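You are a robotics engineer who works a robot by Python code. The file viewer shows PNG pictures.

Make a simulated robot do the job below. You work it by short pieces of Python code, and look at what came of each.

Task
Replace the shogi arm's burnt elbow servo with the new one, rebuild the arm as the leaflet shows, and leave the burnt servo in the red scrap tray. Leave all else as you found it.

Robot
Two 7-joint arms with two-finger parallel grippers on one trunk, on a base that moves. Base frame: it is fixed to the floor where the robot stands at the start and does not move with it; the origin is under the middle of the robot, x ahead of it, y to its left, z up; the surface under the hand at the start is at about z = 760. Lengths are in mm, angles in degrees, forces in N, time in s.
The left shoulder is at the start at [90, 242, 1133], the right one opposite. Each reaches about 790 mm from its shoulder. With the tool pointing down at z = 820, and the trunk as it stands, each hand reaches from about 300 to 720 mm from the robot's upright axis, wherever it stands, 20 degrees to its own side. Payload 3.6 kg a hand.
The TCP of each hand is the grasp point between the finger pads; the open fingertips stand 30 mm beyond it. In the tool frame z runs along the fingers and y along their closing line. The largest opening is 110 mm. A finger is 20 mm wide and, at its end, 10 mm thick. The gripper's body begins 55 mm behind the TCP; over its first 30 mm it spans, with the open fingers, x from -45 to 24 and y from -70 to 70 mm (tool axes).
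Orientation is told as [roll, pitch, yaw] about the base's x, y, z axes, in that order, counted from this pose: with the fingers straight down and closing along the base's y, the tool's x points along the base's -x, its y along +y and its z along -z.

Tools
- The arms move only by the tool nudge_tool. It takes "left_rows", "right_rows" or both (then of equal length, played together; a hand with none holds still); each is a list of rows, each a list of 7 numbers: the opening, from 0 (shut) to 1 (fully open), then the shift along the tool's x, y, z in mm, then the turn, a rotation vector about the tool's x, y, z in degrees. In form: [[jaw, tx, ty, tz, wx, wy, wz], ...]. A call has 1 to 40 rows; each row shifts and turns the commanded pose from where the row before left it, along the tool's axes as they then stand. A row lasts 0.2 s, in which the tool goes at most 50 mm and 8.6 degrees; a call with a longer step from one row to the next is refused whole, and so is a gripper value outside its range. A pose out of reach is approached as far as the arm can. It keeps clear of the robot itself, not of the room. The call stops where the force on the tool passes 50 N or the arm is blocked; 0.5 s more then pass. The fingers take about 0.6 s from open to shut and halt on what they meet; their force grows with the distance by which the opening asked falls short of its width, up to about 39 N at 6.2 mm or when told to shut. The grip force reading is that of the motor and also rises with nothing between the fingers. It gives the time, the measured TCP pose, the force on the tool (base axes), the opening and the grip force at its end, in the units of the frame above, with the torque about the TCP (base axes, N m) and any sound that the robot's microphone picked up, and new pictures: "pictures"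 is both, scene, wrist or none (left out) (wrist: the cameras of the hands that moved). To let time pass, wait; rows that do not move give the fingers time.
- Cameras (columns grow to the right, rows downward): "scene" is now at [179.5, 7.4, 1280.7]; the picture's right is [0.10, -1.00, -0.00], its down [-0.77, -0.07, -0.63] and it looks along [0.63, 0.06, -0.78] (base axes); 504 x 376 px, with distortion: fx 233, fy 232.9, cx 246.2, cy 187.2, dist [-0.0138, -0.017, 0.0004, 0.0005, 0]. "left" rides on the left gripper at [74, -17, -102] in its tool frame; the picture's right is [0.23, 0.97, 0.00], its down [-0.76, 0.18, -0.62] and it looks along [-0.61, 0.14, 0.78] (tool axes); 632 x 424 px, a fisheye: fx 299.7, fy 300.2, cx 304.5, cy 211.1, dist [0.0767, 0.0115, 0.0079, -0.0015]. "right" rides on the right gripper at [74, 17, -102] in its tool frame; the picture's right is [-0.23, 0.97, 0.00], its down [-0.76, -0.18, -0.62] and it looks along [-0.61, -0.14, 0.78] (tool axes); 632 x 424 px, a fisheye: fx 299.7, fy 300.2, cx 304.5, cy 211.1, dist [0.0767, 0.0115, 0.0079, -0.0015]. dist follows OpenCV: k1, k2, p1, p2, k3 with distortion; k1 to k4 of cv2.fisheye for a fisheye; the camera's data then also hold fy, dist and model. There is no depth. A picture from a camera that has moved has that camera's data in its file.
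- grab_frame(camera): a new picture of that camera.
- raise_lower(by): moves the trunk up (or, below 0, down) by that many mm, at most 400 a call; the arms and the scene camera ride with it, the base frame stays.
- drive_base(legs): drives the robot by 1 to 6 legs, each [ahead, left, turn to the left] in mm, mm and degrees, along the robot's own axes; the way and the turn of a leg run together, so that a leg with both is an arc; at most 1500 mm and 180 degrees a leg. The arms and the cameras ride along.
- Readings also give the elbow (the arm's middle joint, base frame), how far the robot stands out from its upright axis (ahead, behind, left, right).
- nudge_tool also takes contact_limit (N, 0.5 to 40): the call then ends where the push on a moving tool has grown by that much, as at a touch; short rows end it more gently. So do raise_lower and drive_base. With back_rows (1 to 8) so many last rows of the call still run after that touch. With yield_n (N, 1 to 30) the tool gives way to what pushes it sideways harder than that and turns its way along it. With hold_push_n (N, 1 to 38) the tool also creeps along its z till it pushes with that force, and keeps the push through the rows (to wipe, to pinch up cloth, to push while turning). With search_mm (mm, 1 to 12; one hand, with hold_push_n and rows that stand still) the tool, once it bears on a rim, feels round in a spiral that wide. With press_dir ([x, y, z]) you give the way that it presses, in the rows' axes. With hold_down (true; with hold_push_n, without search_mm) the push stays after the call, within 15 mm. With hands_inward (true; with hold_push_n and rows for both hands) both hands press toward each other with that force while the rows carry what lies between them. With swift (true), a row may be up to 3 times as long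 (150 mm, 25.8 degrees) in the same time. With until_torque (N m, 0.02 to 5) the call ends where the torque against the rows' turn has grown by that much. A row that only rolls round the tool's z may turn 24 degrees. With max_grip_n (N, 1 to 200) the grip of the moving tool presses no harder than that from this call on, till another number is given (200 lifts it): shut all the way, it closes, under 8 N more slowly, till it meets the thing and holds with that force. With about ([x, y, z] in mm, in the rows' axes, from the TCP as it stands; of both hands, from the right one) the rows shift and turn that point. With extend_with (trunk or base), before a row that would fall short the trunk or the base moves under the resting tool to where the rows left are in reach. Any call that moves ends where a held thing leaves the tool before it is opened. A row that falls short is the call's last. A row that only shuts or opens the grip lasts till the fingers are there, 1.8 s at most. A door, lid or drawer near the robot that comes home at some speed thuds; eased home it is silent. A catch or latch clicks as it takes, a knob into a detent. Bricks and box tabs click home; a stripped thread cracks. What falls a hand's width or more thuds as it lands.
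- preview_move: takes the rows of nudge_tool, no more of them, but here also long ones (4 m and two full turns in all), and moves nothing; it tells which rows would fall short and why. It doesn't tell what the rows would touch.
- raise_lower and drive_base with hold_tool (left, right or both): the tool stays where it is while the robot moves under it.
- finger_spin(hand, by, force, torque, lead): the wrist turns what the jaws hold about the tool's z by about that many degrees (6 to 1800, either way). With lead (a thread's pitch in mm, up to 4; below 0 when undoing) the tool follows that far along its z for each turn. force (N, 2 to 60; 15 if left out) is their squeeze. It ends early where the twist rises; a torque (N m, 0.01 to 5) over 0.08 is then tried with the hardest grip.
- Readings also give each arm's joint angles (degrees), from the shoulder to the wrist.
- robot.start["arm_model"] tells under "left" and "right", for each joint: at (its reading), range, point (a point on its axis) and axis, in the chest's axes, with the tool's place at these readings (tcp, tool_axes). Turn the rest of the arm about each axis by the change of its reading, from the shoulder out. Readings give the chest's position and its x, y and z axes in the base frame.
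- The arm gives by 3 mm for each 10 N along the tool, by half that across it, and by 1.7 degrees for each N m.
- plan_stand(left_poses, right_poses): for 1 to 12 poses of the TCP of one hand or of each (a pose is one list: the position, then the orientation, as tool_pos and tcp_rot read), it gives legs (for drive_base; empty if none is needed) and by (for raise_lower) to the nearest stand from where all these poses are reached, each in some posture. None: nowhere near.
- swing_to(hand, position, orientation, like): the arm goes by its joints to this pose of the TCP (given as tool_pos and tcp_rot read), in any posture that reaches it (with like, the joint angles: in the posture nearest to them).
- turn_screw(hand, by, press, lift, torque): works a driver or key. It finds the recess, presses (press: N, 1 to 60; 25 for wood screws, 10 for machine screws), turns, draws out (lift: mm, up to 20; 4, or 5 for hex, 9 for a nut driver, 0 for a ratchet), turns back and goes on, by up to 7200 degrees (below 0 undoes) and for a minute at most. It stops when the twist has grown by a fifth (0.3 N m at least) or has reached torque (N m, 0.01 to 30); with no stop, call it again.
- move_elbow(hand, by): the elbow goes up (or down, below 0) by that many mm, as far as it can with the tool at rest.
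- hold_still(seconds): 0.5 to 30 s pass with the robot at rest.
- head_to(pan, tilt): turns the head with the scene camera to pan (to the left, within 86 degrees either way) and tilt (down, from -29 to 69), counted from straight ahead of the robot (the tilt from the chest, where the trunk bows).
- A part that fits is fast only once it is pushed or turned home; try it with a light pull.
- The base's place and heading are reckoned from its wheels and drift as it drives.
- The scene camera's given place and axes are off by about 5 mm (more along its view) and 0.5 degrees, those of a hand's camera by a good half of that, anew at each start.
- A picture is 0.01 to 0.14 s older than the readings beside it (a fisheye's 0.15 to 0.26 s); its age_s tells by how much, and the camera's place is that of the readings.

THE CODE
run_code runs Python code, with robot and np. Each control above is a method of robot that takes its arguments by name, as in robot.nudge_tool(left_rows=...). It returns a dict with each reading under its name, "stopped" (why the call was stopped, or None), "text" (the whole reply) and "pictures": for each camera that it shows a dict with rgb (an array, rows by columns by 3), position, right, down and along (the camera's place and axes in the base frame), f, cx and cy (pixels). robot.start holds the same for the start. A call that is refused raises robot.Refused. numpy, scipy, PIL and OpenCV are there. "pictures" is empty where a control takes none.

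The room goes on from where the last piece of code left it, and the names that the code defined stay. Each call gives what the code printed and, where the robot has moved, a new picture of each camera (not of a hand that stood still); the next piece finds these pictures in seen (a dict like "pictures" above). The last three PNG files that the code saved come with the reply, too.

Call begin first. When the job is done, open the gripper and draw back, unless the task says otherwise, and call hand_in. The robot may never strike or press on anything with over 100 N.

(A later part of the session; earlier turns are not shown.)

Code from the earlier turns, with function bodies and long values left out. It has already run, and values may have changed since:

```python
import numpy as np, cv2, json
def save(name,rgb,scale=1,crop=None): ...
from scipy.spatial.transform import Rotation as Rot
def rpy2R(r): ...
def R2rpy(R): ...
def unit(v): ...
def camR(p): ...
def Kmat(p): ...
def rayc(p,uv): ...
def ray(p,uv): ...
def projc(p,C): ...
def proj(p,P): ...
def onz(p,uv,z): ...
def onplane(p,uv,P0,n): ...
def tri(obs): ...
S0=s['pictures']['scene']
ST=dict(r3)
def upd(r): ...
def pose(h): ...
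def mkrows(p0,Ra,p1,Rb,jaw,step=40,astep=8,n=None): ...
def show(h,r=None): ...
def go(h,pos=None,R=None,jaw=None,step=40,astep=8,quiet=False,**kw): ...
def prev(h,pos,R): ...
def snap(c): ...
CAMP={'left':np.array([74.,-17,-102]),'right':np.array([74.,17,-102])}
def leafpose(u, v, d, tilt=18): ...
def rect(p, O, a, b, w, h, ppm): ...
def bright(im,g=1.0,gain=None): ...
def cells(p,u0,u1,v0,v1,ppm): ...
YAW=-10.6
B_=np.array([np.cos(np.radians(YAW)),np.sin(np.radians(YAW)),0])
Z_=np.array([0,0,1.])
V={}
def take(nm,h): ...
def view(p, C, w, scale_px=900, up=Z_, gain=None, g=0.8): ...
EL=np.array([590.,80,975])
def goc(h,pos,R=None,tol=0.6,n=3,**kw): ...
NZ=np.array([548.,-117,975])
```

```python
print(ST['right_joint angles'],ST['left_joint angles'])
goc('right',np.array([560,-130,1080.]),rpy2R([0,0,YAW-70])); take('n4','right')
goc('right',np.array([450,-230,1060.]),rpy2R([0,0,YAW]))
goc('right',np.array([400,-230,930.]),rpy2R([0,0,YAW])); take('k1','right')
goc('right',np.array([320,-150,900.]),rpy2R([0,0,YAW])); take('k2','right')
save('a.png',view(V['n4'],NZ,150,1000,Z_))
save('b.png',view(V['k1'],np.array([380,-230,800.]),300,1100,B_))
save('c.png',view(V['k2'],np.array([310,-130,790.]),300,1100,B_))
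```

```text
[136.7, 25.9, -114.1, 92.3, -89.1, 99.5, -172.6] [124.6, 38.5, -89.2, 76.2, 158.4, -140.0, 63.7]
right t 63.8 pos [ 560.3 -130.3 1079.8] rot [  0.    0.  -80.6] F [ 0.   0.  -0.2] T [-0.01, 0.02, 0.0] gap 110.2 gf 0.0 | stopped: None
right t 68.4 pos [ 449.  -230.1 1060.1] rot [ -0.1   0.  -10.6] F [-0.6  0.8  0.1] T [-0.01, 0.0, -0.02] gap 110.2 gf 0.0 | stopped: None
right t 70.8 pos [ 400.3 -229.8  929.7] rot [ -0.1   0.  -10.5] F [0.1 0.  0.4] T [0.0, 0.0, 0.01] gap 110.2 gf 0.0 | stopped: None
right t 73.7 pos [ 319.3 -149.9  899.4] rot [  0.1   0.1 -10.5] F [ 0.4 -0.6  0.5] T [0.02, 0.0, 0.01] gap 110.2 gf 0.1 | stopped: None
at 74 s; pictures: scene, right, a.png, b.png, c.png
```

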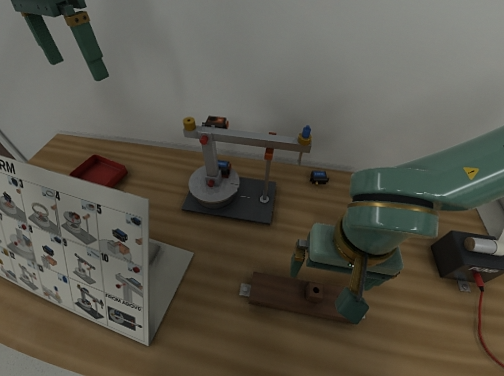

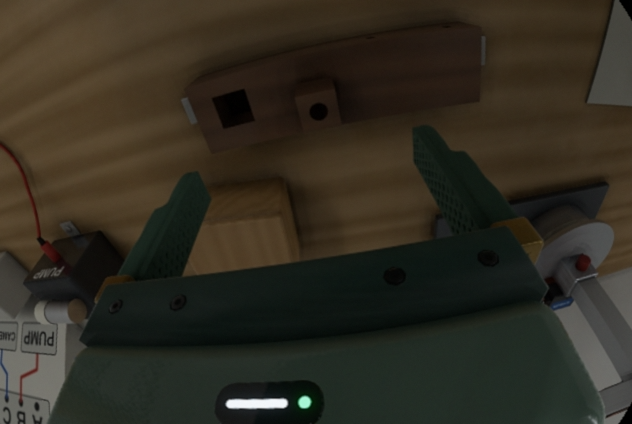

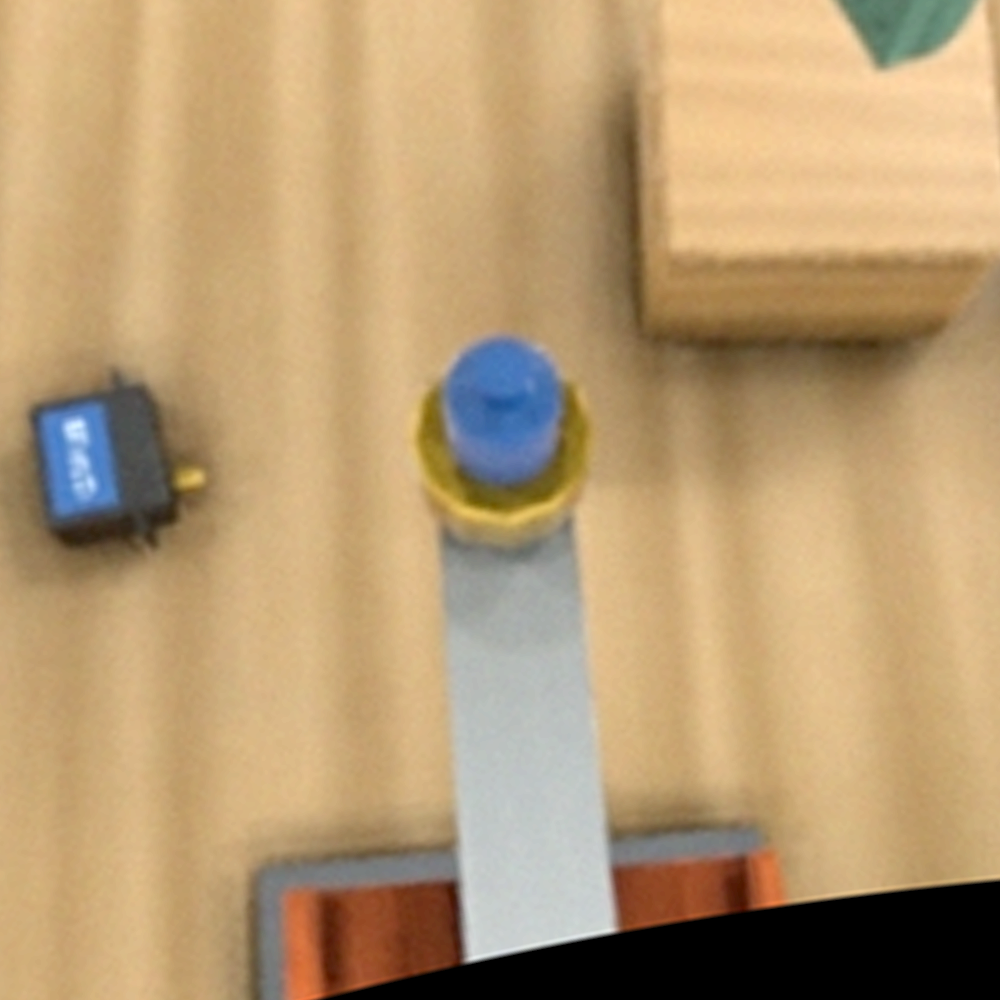

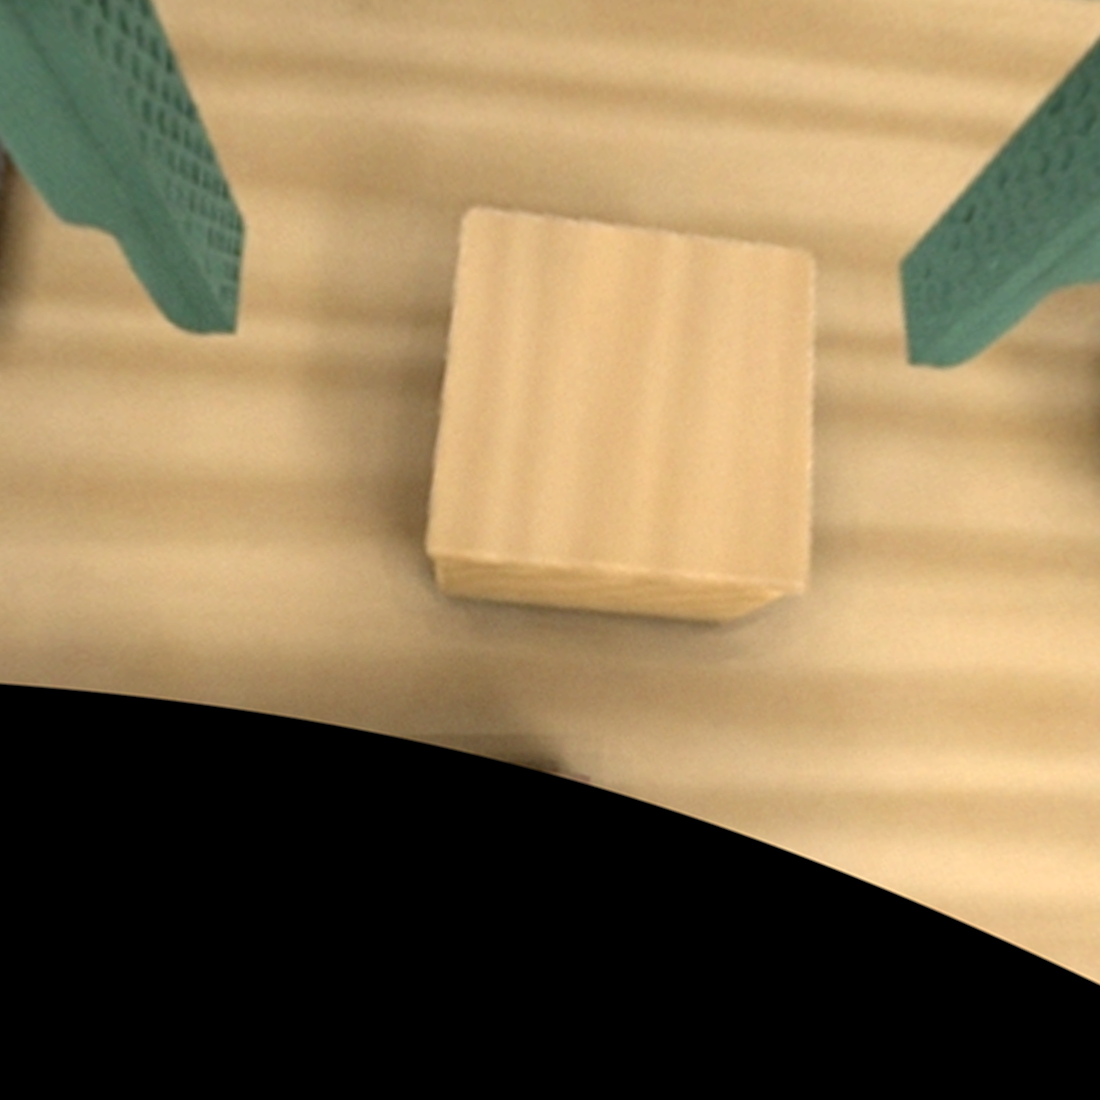

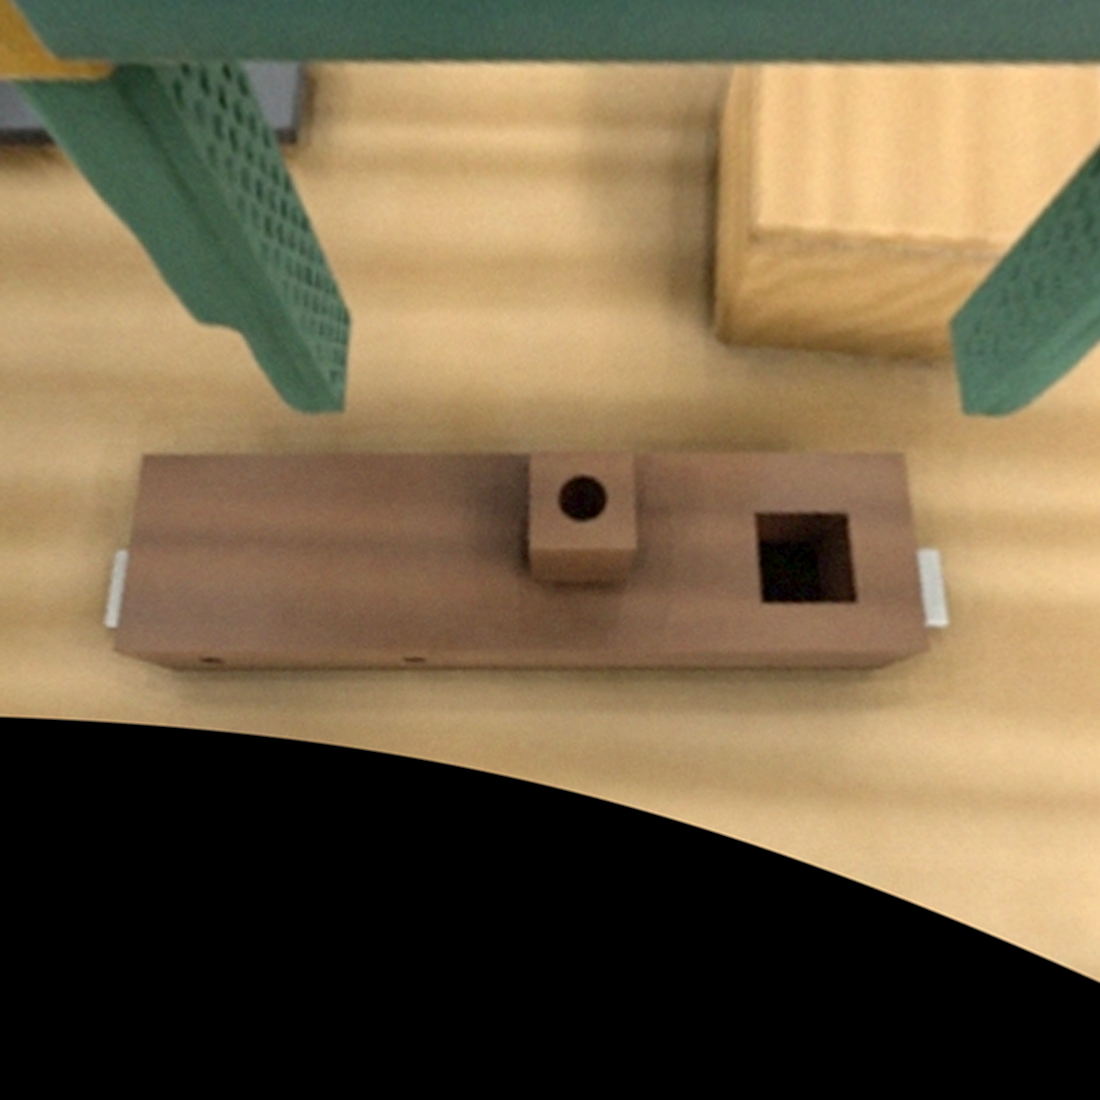

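```python
from scipy.optimize import least_squares
def v2raw(p,C,w,px,up,xy):
    d=unit(C-p['position']); r_=unit(np.cross(d,up)); u_=np.cross(r_,d)
    P=C+r_*(xy[0]/px-0.5)*w+u_*(0.5-xy[1]/px)*w
    return proj(p,P)[0]
OBS=[]
def addobs(vn,C,w,px,up,**pts):
    for k,xy in pts.items(): OBS.append((vn,k,v2raw(V[vn],C,w,px,up,xy)))
addobs('e1',EL,160,1000,B_,wh=(294,495),burn=(547,340),lFR=(692,296),lNR=(698,390),lNL=(497,393),fkL=(447,632),fkR=(633,629),bmO=(905,914),tmI=(730,864),tmO=(815,862))
addobs('e2',EL,160,1000,B_,wh=(270,531),burn=(535,314),lFR=(686,267),lNR=(691,374),lNL=(485,377),bmO=(833,688),tmI=(689,673),tmO=(762,672),fkL=(434,648),fkR=(619,646))
addobs('e3',EL,160,1000,Z_,wh=(492,603),burn=(304,431),lFR=(300,318),lNR=(405,329),lNL=(359,483),pFR=(838,536),fkR=(645,421))
addobs('e4',EL,120,1000,Z_,wh=(481,694),burn=(241,388),lFR=(240,217),lNR=(381,245),lNL=(306,467),pFR=(920,408),fkR=(707,388),fkL=(665,600))
addobs('e5',EL,120,1000,Z_,wh=(477,419),burn=(258,432),lFR=(262,374),fkR=(695,418))
addobs('e6',EL,120,1000,Z_,wh=(358,674),burn=(320,313),lFR=(403,152),lNR=(511,228),lNL=(340,405),pBR=(836,366),fkR=(738,480),fkL=(592,655))
addobs('n1',NZ,150,1000,B_,nip=(546,365),aTFR=(635,552),aBFR=(617,596),bmO=(78,821),sFL=(691,411),sFR=(797,402),sNR=(811,458),sNL=(701,470))
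addobs('n2',NZ,150,1000,Z_,nip=(540,213),aTFR=(641,484),aBFR=(635,603))
addobs('n3',NZ,150,1000,Z_,nip=(538,356),aTFR=(614,578),aBFR=(603,623),bmO=(152,747),pBR=(460,600),sFL=(867,533),sFR=(982,551),sNR=(976,608),sNL=(857,591))
addobs('n4',NZ,150,1000,Z_,nip=(502,380),sFR=(42,411),sNR=(103,402),sNL=(120,506),sFL=(55,516))
HE={'left':np.zeros(6),'right':np.zeros(6)}
def corr(p,he=None):
    he=HE[p['hand']] if he is None else he
    q=dict(p); Rc=camR(p)
    q['position']=np.array(p['position'])+Rc@he[:3]
    Rn=Rc@Rot.from_rotvec(np.radians(he[3:])).as_matrix()
    q['right'],q['down'],q['along']=Rn[:,0],Rn[:,1],Rn[:,2]
    return q
def BA(OBS,verbose=True,posesig=(0.3,0.1)):
    names=sorted(set(o[1] for o in OBS)); names=[n for n in names if sum(o[1]==n for o in OBS)>=2]
    ob=[o for o in OBS if o[1] in names]; vs=sorted(set(o[0] for o in ob))
    X0=np.array([tri([(V[o[0]],o[2]) for o in ob if o[1]==n])[0] for n in names])
    def res(x):
        he={'left':x[:6],'right':x[6:12]}; X=x[12:12+3*len(names)].reshape(-1,3); D=x[12+3*len(names):].reshape(-1,6); out=[]
        for i,v in enumerate(vs):
            q=corr(V[v],he[V[v]['hand']]+D[i]); oo=[o for o in ob if o[0]==v]
            out.append(((proj(q,X[[names.index(o[1]) for o in oo]])-np.array([o[2] for o in oo]))/0.4).ravel())
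        out.append(x[:12]/np.array([2,2,2,.3,.3,.3]*2)); out.append((D/np.array([posesig[0]]*3+[posesig[1]]*3)).ravel())
        return np.concatenate(out)
    so=least_squares(res,np.r_[np.zeros(12),X0.ravel(),np.zeros(6*len(vs))],loss='soft_l1')
    x=so.x; cov=np.linalg.inv(so.jac.T@so.jac); sd=np.sqrt(np.diag(cov))
    X=dict(zip(names,x[12:12+3*len(names)].reshape(-1,3)))
    if verbose:
        print('L',x[:6].round(2).tolist(),sd[:6].round(2).tolist()); print('R',x[6:12].round(2).tolist(),sd[6:12].round(2).tolist())
        print('rms px',np.sqrt(np.mean((so.fun[:2*len(ob)]*0.4)**2)))
        for i,n in enumerate(names): print(n,X[n],sd[12+3*i:15+3*i])
        for v,d in zip(vs,x[12+3*len(names):].reshape(-1,6)): print(v,d.round(2).tolist())
    return x[:6],x[6:12],X
hl,hr,PT=BA(OBS)
for n,p in V.items():
    P,Rm=p['tool']; print(n,((p['position']-P)@Rm).round(2).tolist(),(Rm.T@p['along']).round(4).tolist())
```

```text
L [-2.44, 2.37, -0.98, -0.74, 0.25, -0.22] [1.04, 1.67, 1.86, 0.32, 0.27, 0.26]
R [0.67, 0.94, 2.26, 0.03, 0.07, -0.2] [0.72, 1.54, 2.91, 0.23, 0.21, 0.26]
rms px 2.163407564368727
aBFR [ 536.4 -133.8  963.2] [0.7 0.6 1.5]
aTFR [ 535.7 -134.   981.7] [0.6 0.6 1.6]
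bmO [566.6 -18.6 774.4] [1.4 1.1 3.5]
burn [621.4  66.6 984.1] [0.5 0.6 1.6]
fkL [571.   91.5 985.6] [0.6 0.6 1.8]
fkR [566.2  64.5 986.6] [0.6 0.6 1.6]
lFR [625.4  40.8 983.4] [0.6 0.7 1.7]
lNL [612.5  76.6 983.9] [0.5 0.6 1.7]
lNR [606.7  44.4 984.3] [0.6 0.7 1.7]
nip [ 547.6 -121.  1017.7] [0.5 0.6 2. ]
pBR [603.9 -97.1 810.2] [1.8 1.  4.6]
pFR [483.6 -77.1 761.8] [ 4.   9.9 14.1]
sFL [ 658.2 -205.9  778.4] [2.1 1.6 5.5]
sFR [ 655.7 -237.8  780.6] [2.1 1.9 5.4]
sNL [ 639.5 -204.2  777.6] [1.8 1.5 5.3]
sNR [ 638.1 -237.   778.9] [1.9 1.8 5.4]
tmI [575.5  31.6 821.1] [1.3 1.2 4.5]
tmO [572.   11.6 821.8] [1.3 1.4 4.5]
wh [ 589.   110.3 1001.8] [0.5 0.5 1.6]
e1 [0.22, 0.43, 0.02, -0.14, 0.07, -0.0]
e2 [-0.29, 0.04, -0.1, 0.01, -0.07, -0.0]
e3 [-0.04, 0.05, -0.04, -0.02, 0.01, -0.0]
e4 [0.41, -0.07, 0.44, 0.06, 0.04, 0.04]
e5 [-0.06, -0.01, -0.01, -0.02, -0.02, 0.01]
e6 [-0.16, -0.32, -0.15, 0.03, -0.01, -0.08]
n1 [-0.15, 0.13, 0.07, -0.05, -0.05, -0.01]
n2 [0.26, -0.14, -0.01, 0.05, 0.1, -0.02]
n3 [0.04, -0.04, -0.03, 0.03, 0.01, 0.02]
n4 [-0.09, 0.06, 0.01, -0.02, -0.03, -0.01]
e1 [74.47, -17.47, -99.84] [-0.6062, 0.1425, 0.7825]
e2 [71.62, -16.6, -102.48] [-0.6047, 0.1454, 0.7831]
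e3 [73.16, -16.58, -100.81] [-0.6068, 0.1412, 0.7822]
e4 [73.91, -17.21, -103.23] [-0.6076, 0.1414, 0.7815]
e5 [73.94, -16.97, -102.21] [-0.6079, 0.1402, 0.7815]
e6 [74.21, -16.47, -100.37] [-0.6091, 0.1411, 0.7805]
n1 [73.04, 17.8, -102.86] [-0.6053, -0.1435, 0.783]
n2 [71.13, 16.32, -102.83] [-0.6054, -0.1407, 0.7835]
n3 [72.69, 17.27, -104.21] [-0.607, -0.1421, 0.7818]
n4 [72.65, 16.69, -103.1] [-0.6059, -0.1416, 0.7828]
k1 [72.46, 16.78, -102.93] [-0.6072, -0.1397, 0.782]
k2 [73.74, 16.24, -101.74] [-0.6076, -0.1427, 0.7813]
at 74 s; pictures: none, as the robot has not moved
```

```python
def holecent(p,uv0,r=14):
    im=p['rgb'].astype(float).sum(2); x0,y0=int(round(uv0[0])),int(round(uv0[1]))
    w=im[y0-r:y0+r+1,x0-r:x0+r+1]; lo=np.percentile(w,5); hi=np.percentile(w,70)
    m=np.clip(((lo*0.3+hi*0.7)-w)/((hi-lo)*0.4),0,1)
    n,lab=cv2.connectedComponents((m>0.02).astype(np.uint8)); m=m*(lab==lab[r,r])
    yy,xx=np.mgrid[-r:r+1,-r:r+1]
    return np.array([x0+(m*xx).sum()/m.sum(),y0+(m*yy).sum()/m.sum()])
def rep(tag,r=None):
    p=snap('right'); print(tag,ST['t'],ST['right_tool_pos'],ST['right_tcp_rot'],p['position'],ST['chest position'],holecent(p,(319,111)).round(2).tolist())
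for i in range(3):
    upd(robot.hold_still(seconds=0.5)); rep('hold')
for i in range(3):
    upd(robot.nudge_tool(right_rows=[[1,0,0,0,0,0,0]])); rep('zero')
for i in range(4):
    upd(robot.nudge_tool(right_rows=[[1,0,20,-20,0,0,0]])); r=upd(robot.nudge_tool(right_rows=[[1,0,-20,20,0,0,0]],pictures='wrist')); rep('back'); print('     ',r['pictures']['right']['position'])
    upd(robot.hold_still(seconds=0.5)); rep('hold')
```

```text
hold 74.7 [319.4, -149.9, 899.4] [0.1, 0.1, -10.5] [ 250.  -120.7 1001.3] [73.6, 0.1, 1128.9] [318.22, 111.31]
hold 75.2 [319.4, -149.9, 899.4] [0.1, 0.1, -10.5] [ 250.  -120.7 1001.3] [73.6, 0.1, 1128.9] [318.25, 111.3]
hold 75.8 [319.4, -149.9, 899.4] [0.1, 0.1, -10.5] [ 250.  -120.7 1001.3] [73.6, 0.1, 1128.9] [318.24, 111.29]
zero 76.0 [319.4, -149.9, 899.4] [0.1, 0.1, -10.5] [ 250.  -120.7 1001.3] [73.6, 0.1, 1128.9] [318.25, 111.3]
zero 76.3 [319.4, -149.9, 899.4] [0.1, 0.1, -10.5] [ 250.  -120.7 1001.3] [73.6, 0.1, 1128.9] [318.22, 111.29]
zero 76.6 [319.4, -149.9, 899.4] [0.1, 0.1, -10.5] [ 250.  -120.7 1001.3] [73.6, 0.1, 1128.9] [318.24, 111.34]
back 77.9 [321.0, -151.4, 901.4] [0.3, 0.1, -10.6] [ 253.  -121.8 1004. ] [72.0, -0.1, 1134.0] [318.0, 108.04]
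      [ 253.  -121.8 1004. ]
hold 78.4 [320.2, -150.1, 900.3] [0.2, 0.0, -10.6] [ 252.3 -121.2 1003.5] [71.9, 0.3, 1134.0] [318.79, 108.4]
back 79.7 [320.3, -150.1, 899.7] [0.3, 0.1, -10.6] [ 252.3 -120.8 1002.5] [72.5, 0.1, 1132.8] [320.07, 110.91]
      [ 252.3 -120.8 1002.5]
hold 80.2 [320.4, -150.5, 899.7] [0.2, 0.0, -10.6] [ 252.4 -121.2 1002.5] [72.6, -0.4, 1132.8] [319.02, 110.99]
back 81.5 [318.7, -150.4, 899.4] [0.3, 0.1, -10.7] [ 250.9 -121.7 1003.1] [72.1, -0.2, 1133.6] [318.07, 111.2]
      [ 250.9 -121.7 1003.1]
hold 82.0 [318.8, -149.9, 899.7] [0.2, 0.0, -10.7] [ 251.3 -121.1 1002.2] [72.1, 0.1, 1133.6] [319.42, 111.66]
back 83.2 [318.8, -150.9, 899.1] [0.3, 0.1, -10.6] [ 251.4 -120.9 1002.1] [72.1, -0.2, 1133.6] [318.76, 110.67]
      [ 251.4 -120.9 1002.1]
hold 83.7 [318.9, -150.4, 899.4] [0.2, 0.0, -10.7] [ 251.3 -121.5 1002. ] [72.1, 0.1, 1133.6] [319.79, 111.06]
at 84 s; pictures: scene
```

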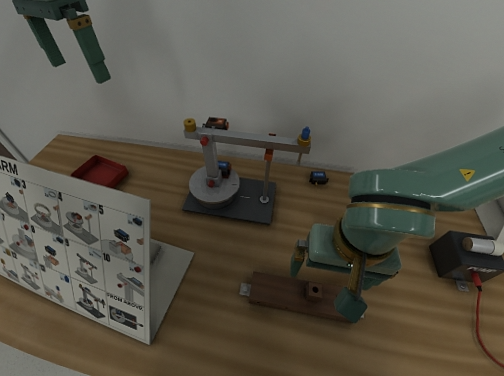

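```python
def take(nm,h,wait=1.2):
    upd(robot.hold_still(seconds=wait))
    p=snap(h); p['tool']=pose(h); p['hand']=h; p['chest']=np.array(ST['chest position']); V[nm]=p; return p
p=take('c0','right')
HOLE,e=tri([(p,holecent(p,(319,111))),(V['k1'],(0,0))][:1]+[(S0,(326,291))]); print(HOLE,e)
rng=np.random.default_rng(1)
cal=[]
specs=[(0,0,-10,0,0,70),(0,0,-50,0,0,70),(0,0,-95,0,0,70),(0,-20,-95,-10,10,75),(15,0,-70,10,-20,80),(-15,0,-40,20,20,75),(0,-20,-10,0,0,75),(0,10,-10,10,0,120),(15,-10,5,20,10,100),(0,0,-10,-40,20,140),(0,0,-60,30,-20,130),(0,0,-10,10,-10,55)]
for i,(ro,pi,ya,dx,dy,dz) in enumerate(specs):
    R=rpy2R([ro,pi,ya]); P=HOLE-R@np.array([dx+5,dy,dz])
    r=go('right',P,R,quiet=True)
    if r['stopped']: break
    p=take('c%d'%(i+1),'right'); uv=proj(p,HOLE)[0]; cal.append('c%d'%(i+1)); print(i,p['tool'][0],R2rpy(p['tool'][1]),uv)
tiles=[]
for n in cal:
    uv=proj(V[n],HOLE)[0].astype(int); im=np.pad(V[n]['rgb'],((60,60),(60,60),(0,0)))
    tiles.append(cv2.resize(bright(im[uv[1]+20:uv[1]+100,uv[0]+20:uv[0]+100]),None,fx=4,fy=4,interpolation=cv2.INTER_CUBIC))
save('a.png',np.vstack([np.hstack(tiles[i:i+4]) for i in range(0,12,4)]))
```

```text
[ 327.2 -141.9  781. ] [[-0.2, -1.3], [0.1, -0.5]]
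0 [ 334.7 -143.   849.4] [  0.   -0.2 -10.4] [301.9 119.1]
1 [ 328.2 -146.1  852.2] [ -0.2  -0.1 -49.7] [305.3 123.7]
2 [ 327.1 -147.2  851. ] [ -0.2  -0.1 -94.9] [298.7 124.6]
3 [ 320.6 -111.2  849.4] [  0.1 -19.5 -95.3] [320.  133.3]
4 [ 328.2 -144.9  860.8] [ 10.5  -4.6 -76.8] [274.6 119.6]
5 [ 347.6 -158.   858.1] [-15.2   0.2 -40. ] [324.6  83.9]
6 [ 319.  -141.7  852.1] [ -3.2 -14.4 -17.2] [311.6 111.9]
7 [ 360.9 -147.4  897.7] [ 0.1 10.1 -9.7] [302.6  88.3]
8 [ 342.3 -174.8  880.2] [13.4 -7.2  3.4] [311.   75.2]
9 [ 340.6 -173.3  881. ] [12.9 -6.8  2.9] [309.   78.2]
10 [ 363.1 -160.9  912.1] [ -0.2   0.2 -59.8] [266.8  65.6]
11 [ 343.8 -136.2  834.9] [ -0.2  -0.1 -10.4] [279. 122.]
at 115 s; pictures: scene, right, a.png
```

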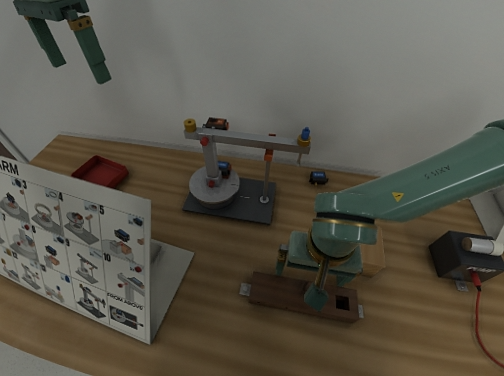

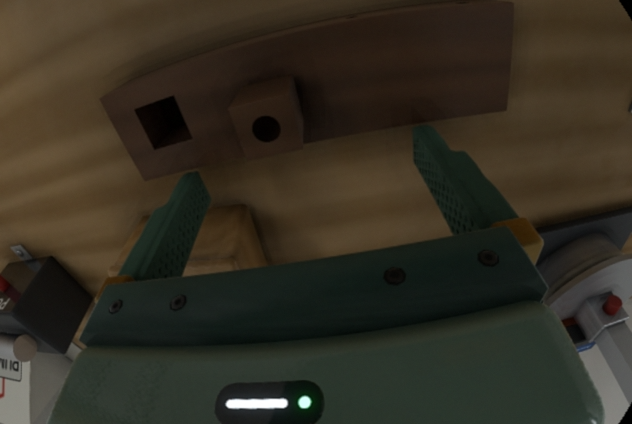

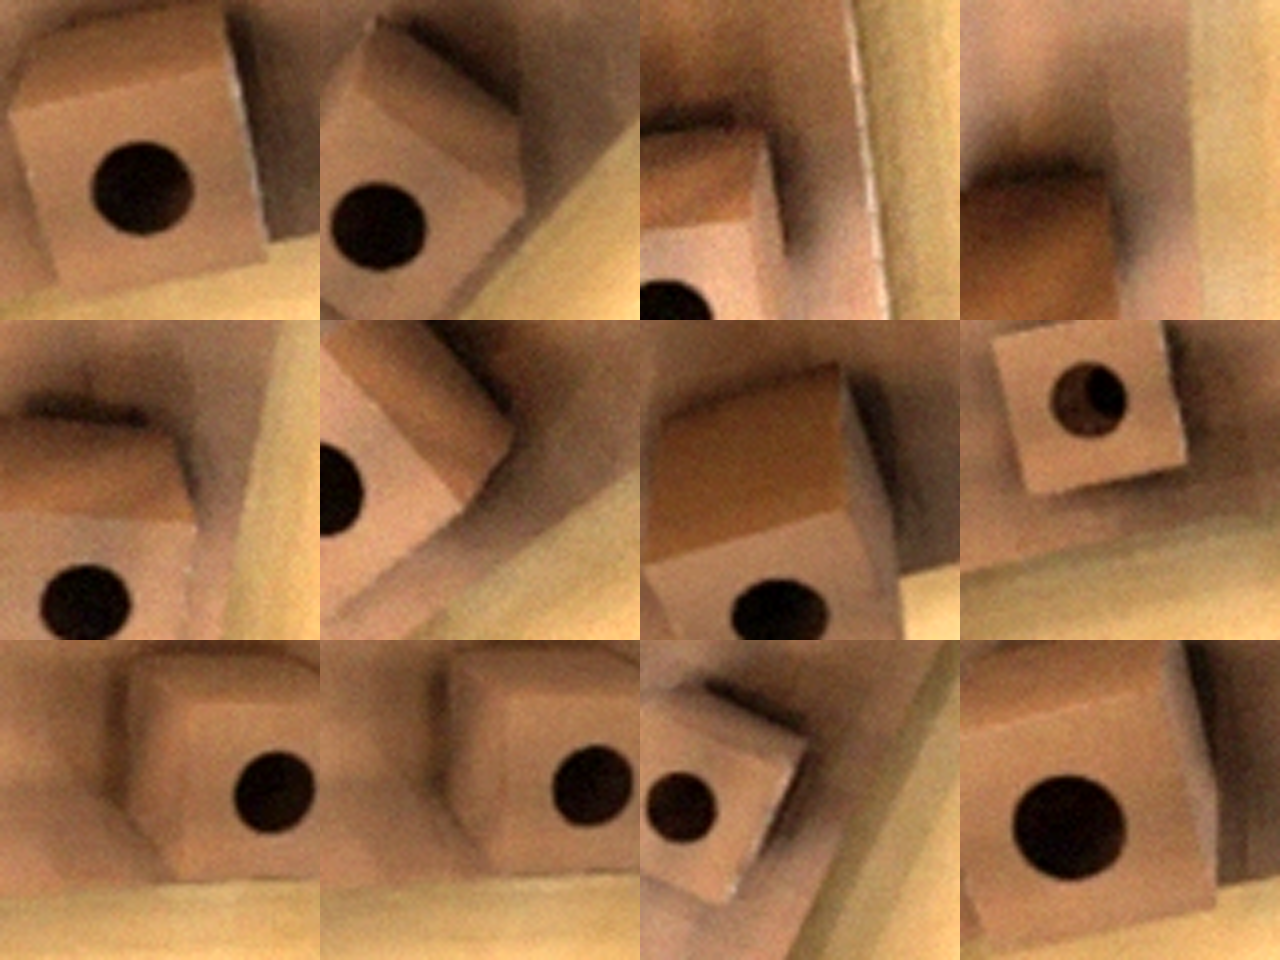

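```python
print(r['text'])
go('right',[340,-136,960],rpy2R([0,0,YAW]))
goc('right',np.array([400,-230,930.]),rpy2R([0,0,YAW])); take('k3','right')
tp=[(142,188),(378,226),(662,322),None,(86,606),(318,489),(779,617),None,(274,792),(592,786),(682,806),(1070,827)]
HO=[]
for i,(n,t) in enumerate(zip(cal,tp)):
    if t is None: continue
    uv=proj(V[n],HOLE)[0].astype(int); g_=np.array([uv[0]-40+(t[0]-320*(i%4))/4,uv[1]-40+(t[1]-320*(i//4))/4])
    c=holecent(V[n],g_,r=19); HO.append((n,c))
HO.append(('c0',holecent(V['c0'],(319,111))))
X,e=tri([(V[n],c) for n,c in HO]); print(X,e)
uv=proj(V['c4'],X)[0]; HO.append(('c4',holecent(V['c4'],uv,r=19)))
Rc_nom={}
for h,ns in (('right',[n for n in V if V[n]['hand']=='right']),('left',[n for n in V if V[n]['hand']=='left'])):
    Rc_nom[h]=Rot.from_matrix([V[n]['tool'][1].T@camR(V[n]) for n in ns]).mean().as_matrix()
    print(h,np.mean([(V[n]['position']-V[n]['tool'][0])@V[n]['tool'][1] for n in ns],0))
def fromtool(p):
    q=dict(p); P,Rm=p['tool']; q['position']=P+Rm@CAMP[p['hand']]; Rn=Rm@Rc_nom[p['hand']]
    q['right'],q['down'],q['along']=Rn[:,0],Rn[:,1],Rn[:,2]; return q
for nm,fn in (('cam',lambda p:p),('tool',fromtool)):
    def res(x): return np.concatenate([(proj(corr(fn(V[n]),x[3:]),x[:3])[0]-c) for n,c in HO]+[x[3:]/np.array([2,2,2,.3,.3,.3])*0.7])
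    so=least_squares(res,np.r_[X,np.zeros(6)]); print(nm,so.x.round(2).tolist(),so.fun[:-6].reshape(-1,2).round(1).tolist(),np.std(so.fun[:-6]))
save('a.png',np.hstack([view(V['k1'],np.array([400,-260,830.]),150,600,B_),view(V['k3'],np.array([400,-260,830.]),150,600,B_)]))
```

```text
t: 114.2
left_tool_pos: [556.2, 259.4, 1146.6]
left_tcp_rot: [0.2, 0.0, -30.5]
left_force: [0.4, -0.1, 0.3]
left_torque: [-0.03, -0.06, -0.02]
left_finger_gap: 110.1
left_grip_force: 0.1
left_joint angles: [125.0, 38.4, -89.4, 76.3, 158.7, -140.2, 63.9]
left_elbow: [330.7, 413.3, 1235.2]
right_tool_pos: [343.7, -136.0, 834.5]
right_tcp_rot: [-0.2, -0.1, -10.1]
right_force: [-0.2, 0.5, -0.4]
right_torque: [0.04, 0.01, 0.02]
right_finger_gap: 110.2
right_grip_force: 0.0
right_joint angles: [110.9, 32.5, -124.4, 132.8, -125.8, 74.9, -89.4]
right_elbow: [364.7, -390.7, 1160.8]
right joints allow a turn about the tool's z of: [300.0, -100.0]
trunk travel left (down, up): [-250.0, 513.0]
robot x, y, heading: [-0.8, 0.4, 0.1]
stands out: [608.0, 270.0, 479.0, 462.0]
chest position: [71.6, 1.1, 1134.7]
chest axes: [[0.9801, -0.0007, -0.1987], [0.0007, 1.0, -0.0001], [0.1987, 0.0, 0.9801]]
head pan, tilt: [-0.1, 49.9]
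right t 116.7 pos [ 338.1 -134.8  960.4] rot [  0.4  -0.2 -10.3] F [0.5 0.4 0.1] T [0.01, 0.0, 0.02] gap 110.2 gf 0.2 | stopped: None
   > right joints allow a turn about the tool's z of: [310.0, -70.0]
right t 119.4 pos [ 399.1 -228.7  929.8] rot [  0.   -0.1 -10.8] F [ 0.2 -0.2  0.2] T [-0.01, -0.03, 0.01] gap 110.2 gf 0.1 | stopped: None
[ 312.  -137.3  827.9] [[0.8, -1.4], [1.0, 0.5], [-0.4, -0.4], [-1.2, 1.1], [0.7, 1.5], [0.5, -2.0], [1.0, -0.4], [-0.4, 1.1], [-0.0, 0.8], [-2.2, 0.7], [0.8, -0.2]]
right [  72.4   17.2 -102.8]
left [  73.6  -16.9 -101.5]
cam [312.19, -137.23, 829.06, -0.57, 0.67, -1.26, -0.15, 0.32, 0.03] [[0.7, -1.4], [1.1, 0.1], [-0.5, -1.1], [-0.7, 0.5], [0.1, 1.5], [0.5, -1.6], [1.1, -0.2], [-0.4, 1.3], [-0.4, 0.3], [-2.0, 0.8], [0.3, -0.4], [0.5, 0.5]] 0.8896118482272339
tool [311.11, -136.72, 827.34, 2.1, -0.39, 0.32, -0.35, -0.53, 0.13] [[-1.6, 0.6], [0.3, 0.8], [0.8, -0.9], [0.9, -0.5], [1.3, -1.1], [-2.0, 0.2], [0.5, -1.1], [0.5, 0.6], [-1.5, 0.9], [1.8, -0.6], [-0.3, 0.6], [-1.3, 0.8]] 1.0170707851385963
at 121 s; pictures: scene, right, a.png
```

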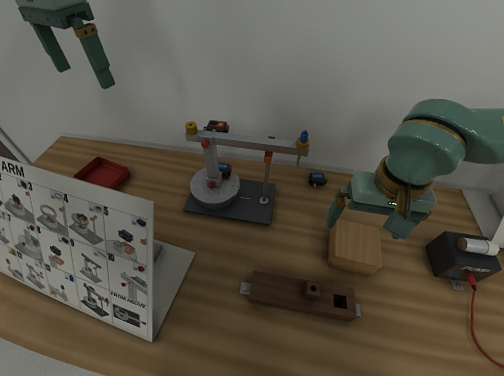

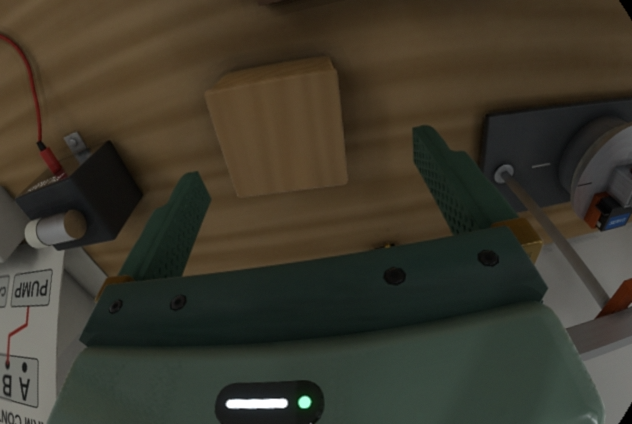

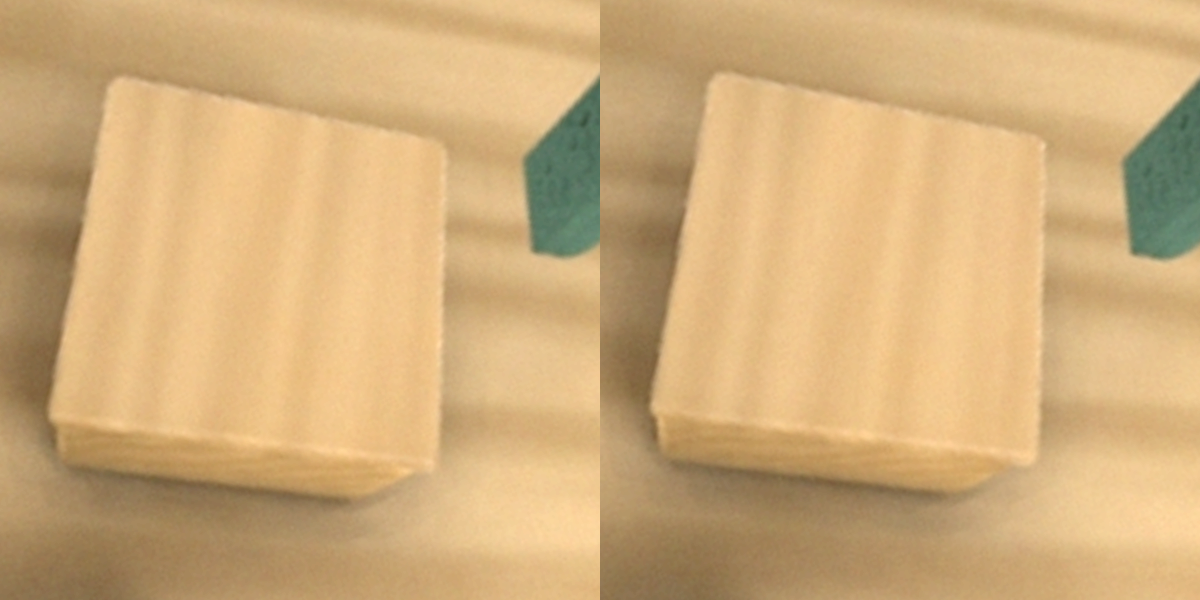

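```python
def blend(p,w=0.5):
    q=dict(p); t=fromtool(p)
    q['position']=(1-w)*np.array(p['position'])+w*t['position']
    Rn=Rot.from_matrix([camR(p),camR(t)]).mean(weights=[1-w+1e-9,w+1e-9]).as_matrix()
    q['right'],q['down'],q['along']=Rn[:,0],Rn[:,1],Rn[:,2]; return q
for w in (0,0.25,0.5,0.75,1):
    def res(x): return np.concatenate([(proj(corr(blend(V[n],w),x[3:]),x[:3])[0]-c) for n,c in HO]+[x[3:]/np.array([2,2,2,.3,.3,.3])*0.7])
    so=least_squares(res,np.r_[X,np.zeros(6)]); print(w,so.x.round(2).tolist(),np.std(so.fun[:-6]))
for n in V:
    if 'raw' not in V[n]: V[n]['raw']={k:V[n][k] for k in('position','right','down','along')}
OBS=[o for o in OBS if not(o[1]=='pBR' and o[0]=='e6') and o[1]!='pFR']
OBS+= [(n,'hole',c) for n,c in HO]
Vraw=V; V={n:blend(p) for n,p in Vraw.items()}
hl,hr,PT=BA(OBS,posesig=(0.5,0.1))
V=Vraw
print(ST['right_joint angles'],ST['left_joint angles'])
print(robot.plan_stand(left_poses=[[555,80,995,0,0,YAW]],right_poses=[[620,60,1005,0,0,YAW],[620,60,1060,0,0,YAW],[645,-218,792,0,0,YAW],[570,-5,995,0,0,YAW-90]])['text'])
```

```text
0 [312.19, -137.23, 829.06, -0.57, 0.67, -1.26, -0.15, 0.32, 0.03] 0.8896125475323131
0.25 [311.94, -137.1, 828.62, 0.1, 0.4, -0.73, -0.19, 0.11, 0.06] 0.6342613054849401
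0.5 [311.68, -136.98, 828.18, 0.76, 0.13, -0.29, -0.23, -0.1, 0.08] 0.5582256997761866
0.75 [311.4, -136.85, 827.75, 1.43, -0.13, 0.06, -0.29, -0.31, 0.1] 0.7224144167051064
1 [311.11, -136.72, 827.34, 2.1, -0.39, 0.32, -0.35, -0.53, 0.13] 1.0170706157703524
L [-1.9, 3.19, 1.39, -0.37, 0.06, -0.02] [0.94, 1.83, 2.09, 0.28, 0.23, 0.23]
R [0.68, 0.64, 0.69, -0.09, 0.06, -0.34] [0.58, 0.97, 1.52, 0.2, 0.2, 0.26]
rms px 0.22129038707847015
aBFR [ 536.1 -134.   961.4] [0.8 0.5 1.2]
aTFR [ 535.3 -134.2  980.2] [0.7 0.5 1.2]
bmO [565.3 -18.5 774.6] [1.3 0.9 3.1]
burn [621.2  66.5 983.1] [0.6 0.6 1.8]
fkL [571.2  91.6 985.1] [0.6 0.6 2. ]
fkR [566.3  64.6 985.6] [0.6 0.7 1.9]
hole [ 312.  -137.3  828.4] [0.4 0.4 1.1]
lFR [625.1  40.8 982.3] [0.6 0.7 1.9]
lNL [612.4  76.5 983. ] [0.6 0.6 1.9]
lNR [606.5  44.4 983.2] [0.6 0.7 1.9]
nip [ 547.2 -120.9 1016.6] [0.6 0.5 1.3]
sFL [ 658.3 -206.   777.7] [2.  1.6 5.3]
sFR [ 655.8 -238.1  779.9] [2.  1.9 5.2]
sNL [ 639.5 -204.4  776.9] [1.7 1.5 5.1]
sNR [ 638.1 -237.3  778.3] [1.8 1.8 5.2]
tmI [574.7  31.4 819.2] [1.3 1.2 4.5]
tmO [571.   11.3 820. ] [1.3 1.3 4.5]
wh [ 589.3  110.1 1001.2] [0.6 0.6 1.9]
c0 [-0.05, 0.14, 0.05, -0.02, -0.01, -0.0]
c1 [-0.3, -0.13, -0.04, 0.01, -0.02, -0.01]
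c10 [0.07, 0.35, 0.13, -0.04, 0.01, 0.01]
c11 [-0.2, -0.01, -0.05, 0.0, -0.02, -0.01]
c12 [-0.26, -0.06, -0.05, 0.01, -0.02, -0.0]
c2 [0.23, 0.15, 0.05, -0.01, 0.02, 0.0]
c3 [0.11, -0.49, -0.04, 0.04, 0.01, 0.01]
c4 [-0.09, 0.3, 0.01, -0.03, -0.01, -0.0]
c5 [0.09, -0.13, -0.01, 0.01, 0.01, 0.0]
c6 [0.31, -0.05, 0.0, 0.0, 0.02, 0.01]
c7 [-0.41, -0.17, -0.04, 0.02, -0.03, -0.01]
c9 [0.35, -0.17, -0.12, 0.02, 0.03, 0.01]
e1 [0.32, 0.16, 0.16, -0.04, 0.05, 0.0]
e2 [-0.43, 0.3, -0.07, -0.02, -0.03, -0.02]
e3 [0.07, 0.18, -0.09, -0.03, 0.01, -0.0]
e4 [0.27, -0.18, 0.53, 0.03, 0.01, 0.04]
e5 [-0.18, 0.08, -0.07, -0.02, -0.02, 0.01]
e6 [-0.18, -0.6, -0.24, 0.07, -0.01, -0.03]
n1 [-0.1, 0.06, 0.13, 0.0, -0.02, -0.02]
n2 [0.16, -0.37, 0.01, 0.04, 0.02, -0.02]
n3 [0.29, 0.12, -0.09, -0.02, 0.04, 0.01]
n4 [-0.18, 0.56, 0.1, -0.05, -0.02, -0.01]
[126.0, 53.0, -123.9, 128.8, -110.6, 83.6, -122.5] [122.7, 38.5, -88.6, 76.5, 156.7, -139.1, 63.0]
legs: [[75.0, 225.0, 0.0]]
by: 0.0
at 121 s; pictures: scene
```

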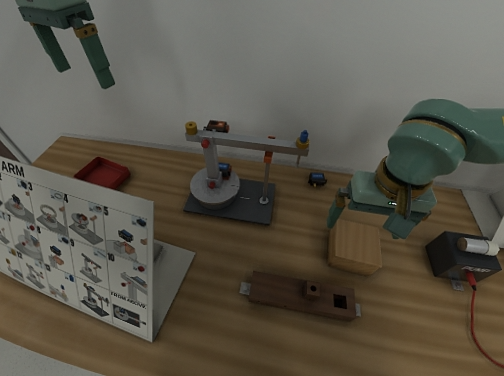

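```python
HE['left']=hl; HE['right']=hr
def cam(n): 
    p=V[n] if isinstance(n,str) else n
    return corr(blend(p,0.45))
save('a.png',bright(V['c3']['rgb'],0.7),2)
save('b.png',bright(V['e3']['rgb'],0.7),2)
for ps in ([[620,60,1005,0,0,YAW]],[[620,60,1060,0,0,YAW]],[[645,-218,792,0,0,YAW]],[[570,-5,995,0,0,YAW-90]],[[570,-5,1060,0,0,YAW+90]]):
    print(ps,robot.plan_stand(right_poses=ps)['text'])
r=upd(robot.head_to(pan=0,tilt=69)); 
```

```text
[[620, 60, 1005, 0, 0, -10.6]] legs: [[0.0, 0.0, 30.0]]
by: 0.0
[[620, 60, 1060, 0, 0, -10.6]] legs: [[75.0, 225.0, 0.0]]
by: 0.0
[[645, -218, 792, 0, 0, -10.6]] legs: []
by: -200.0
[[570, -5, 995, 0, 0, -100.6]] legs: [[0.0, 0.0, 15.0]]
by: 0.0
[[570, -5, 1060, 0, 0, 79.4]] legs: [[0.0, 0.0, 15.0]]
by: 0.0
at 122 s; pictures: scene, a.png, b.png
```

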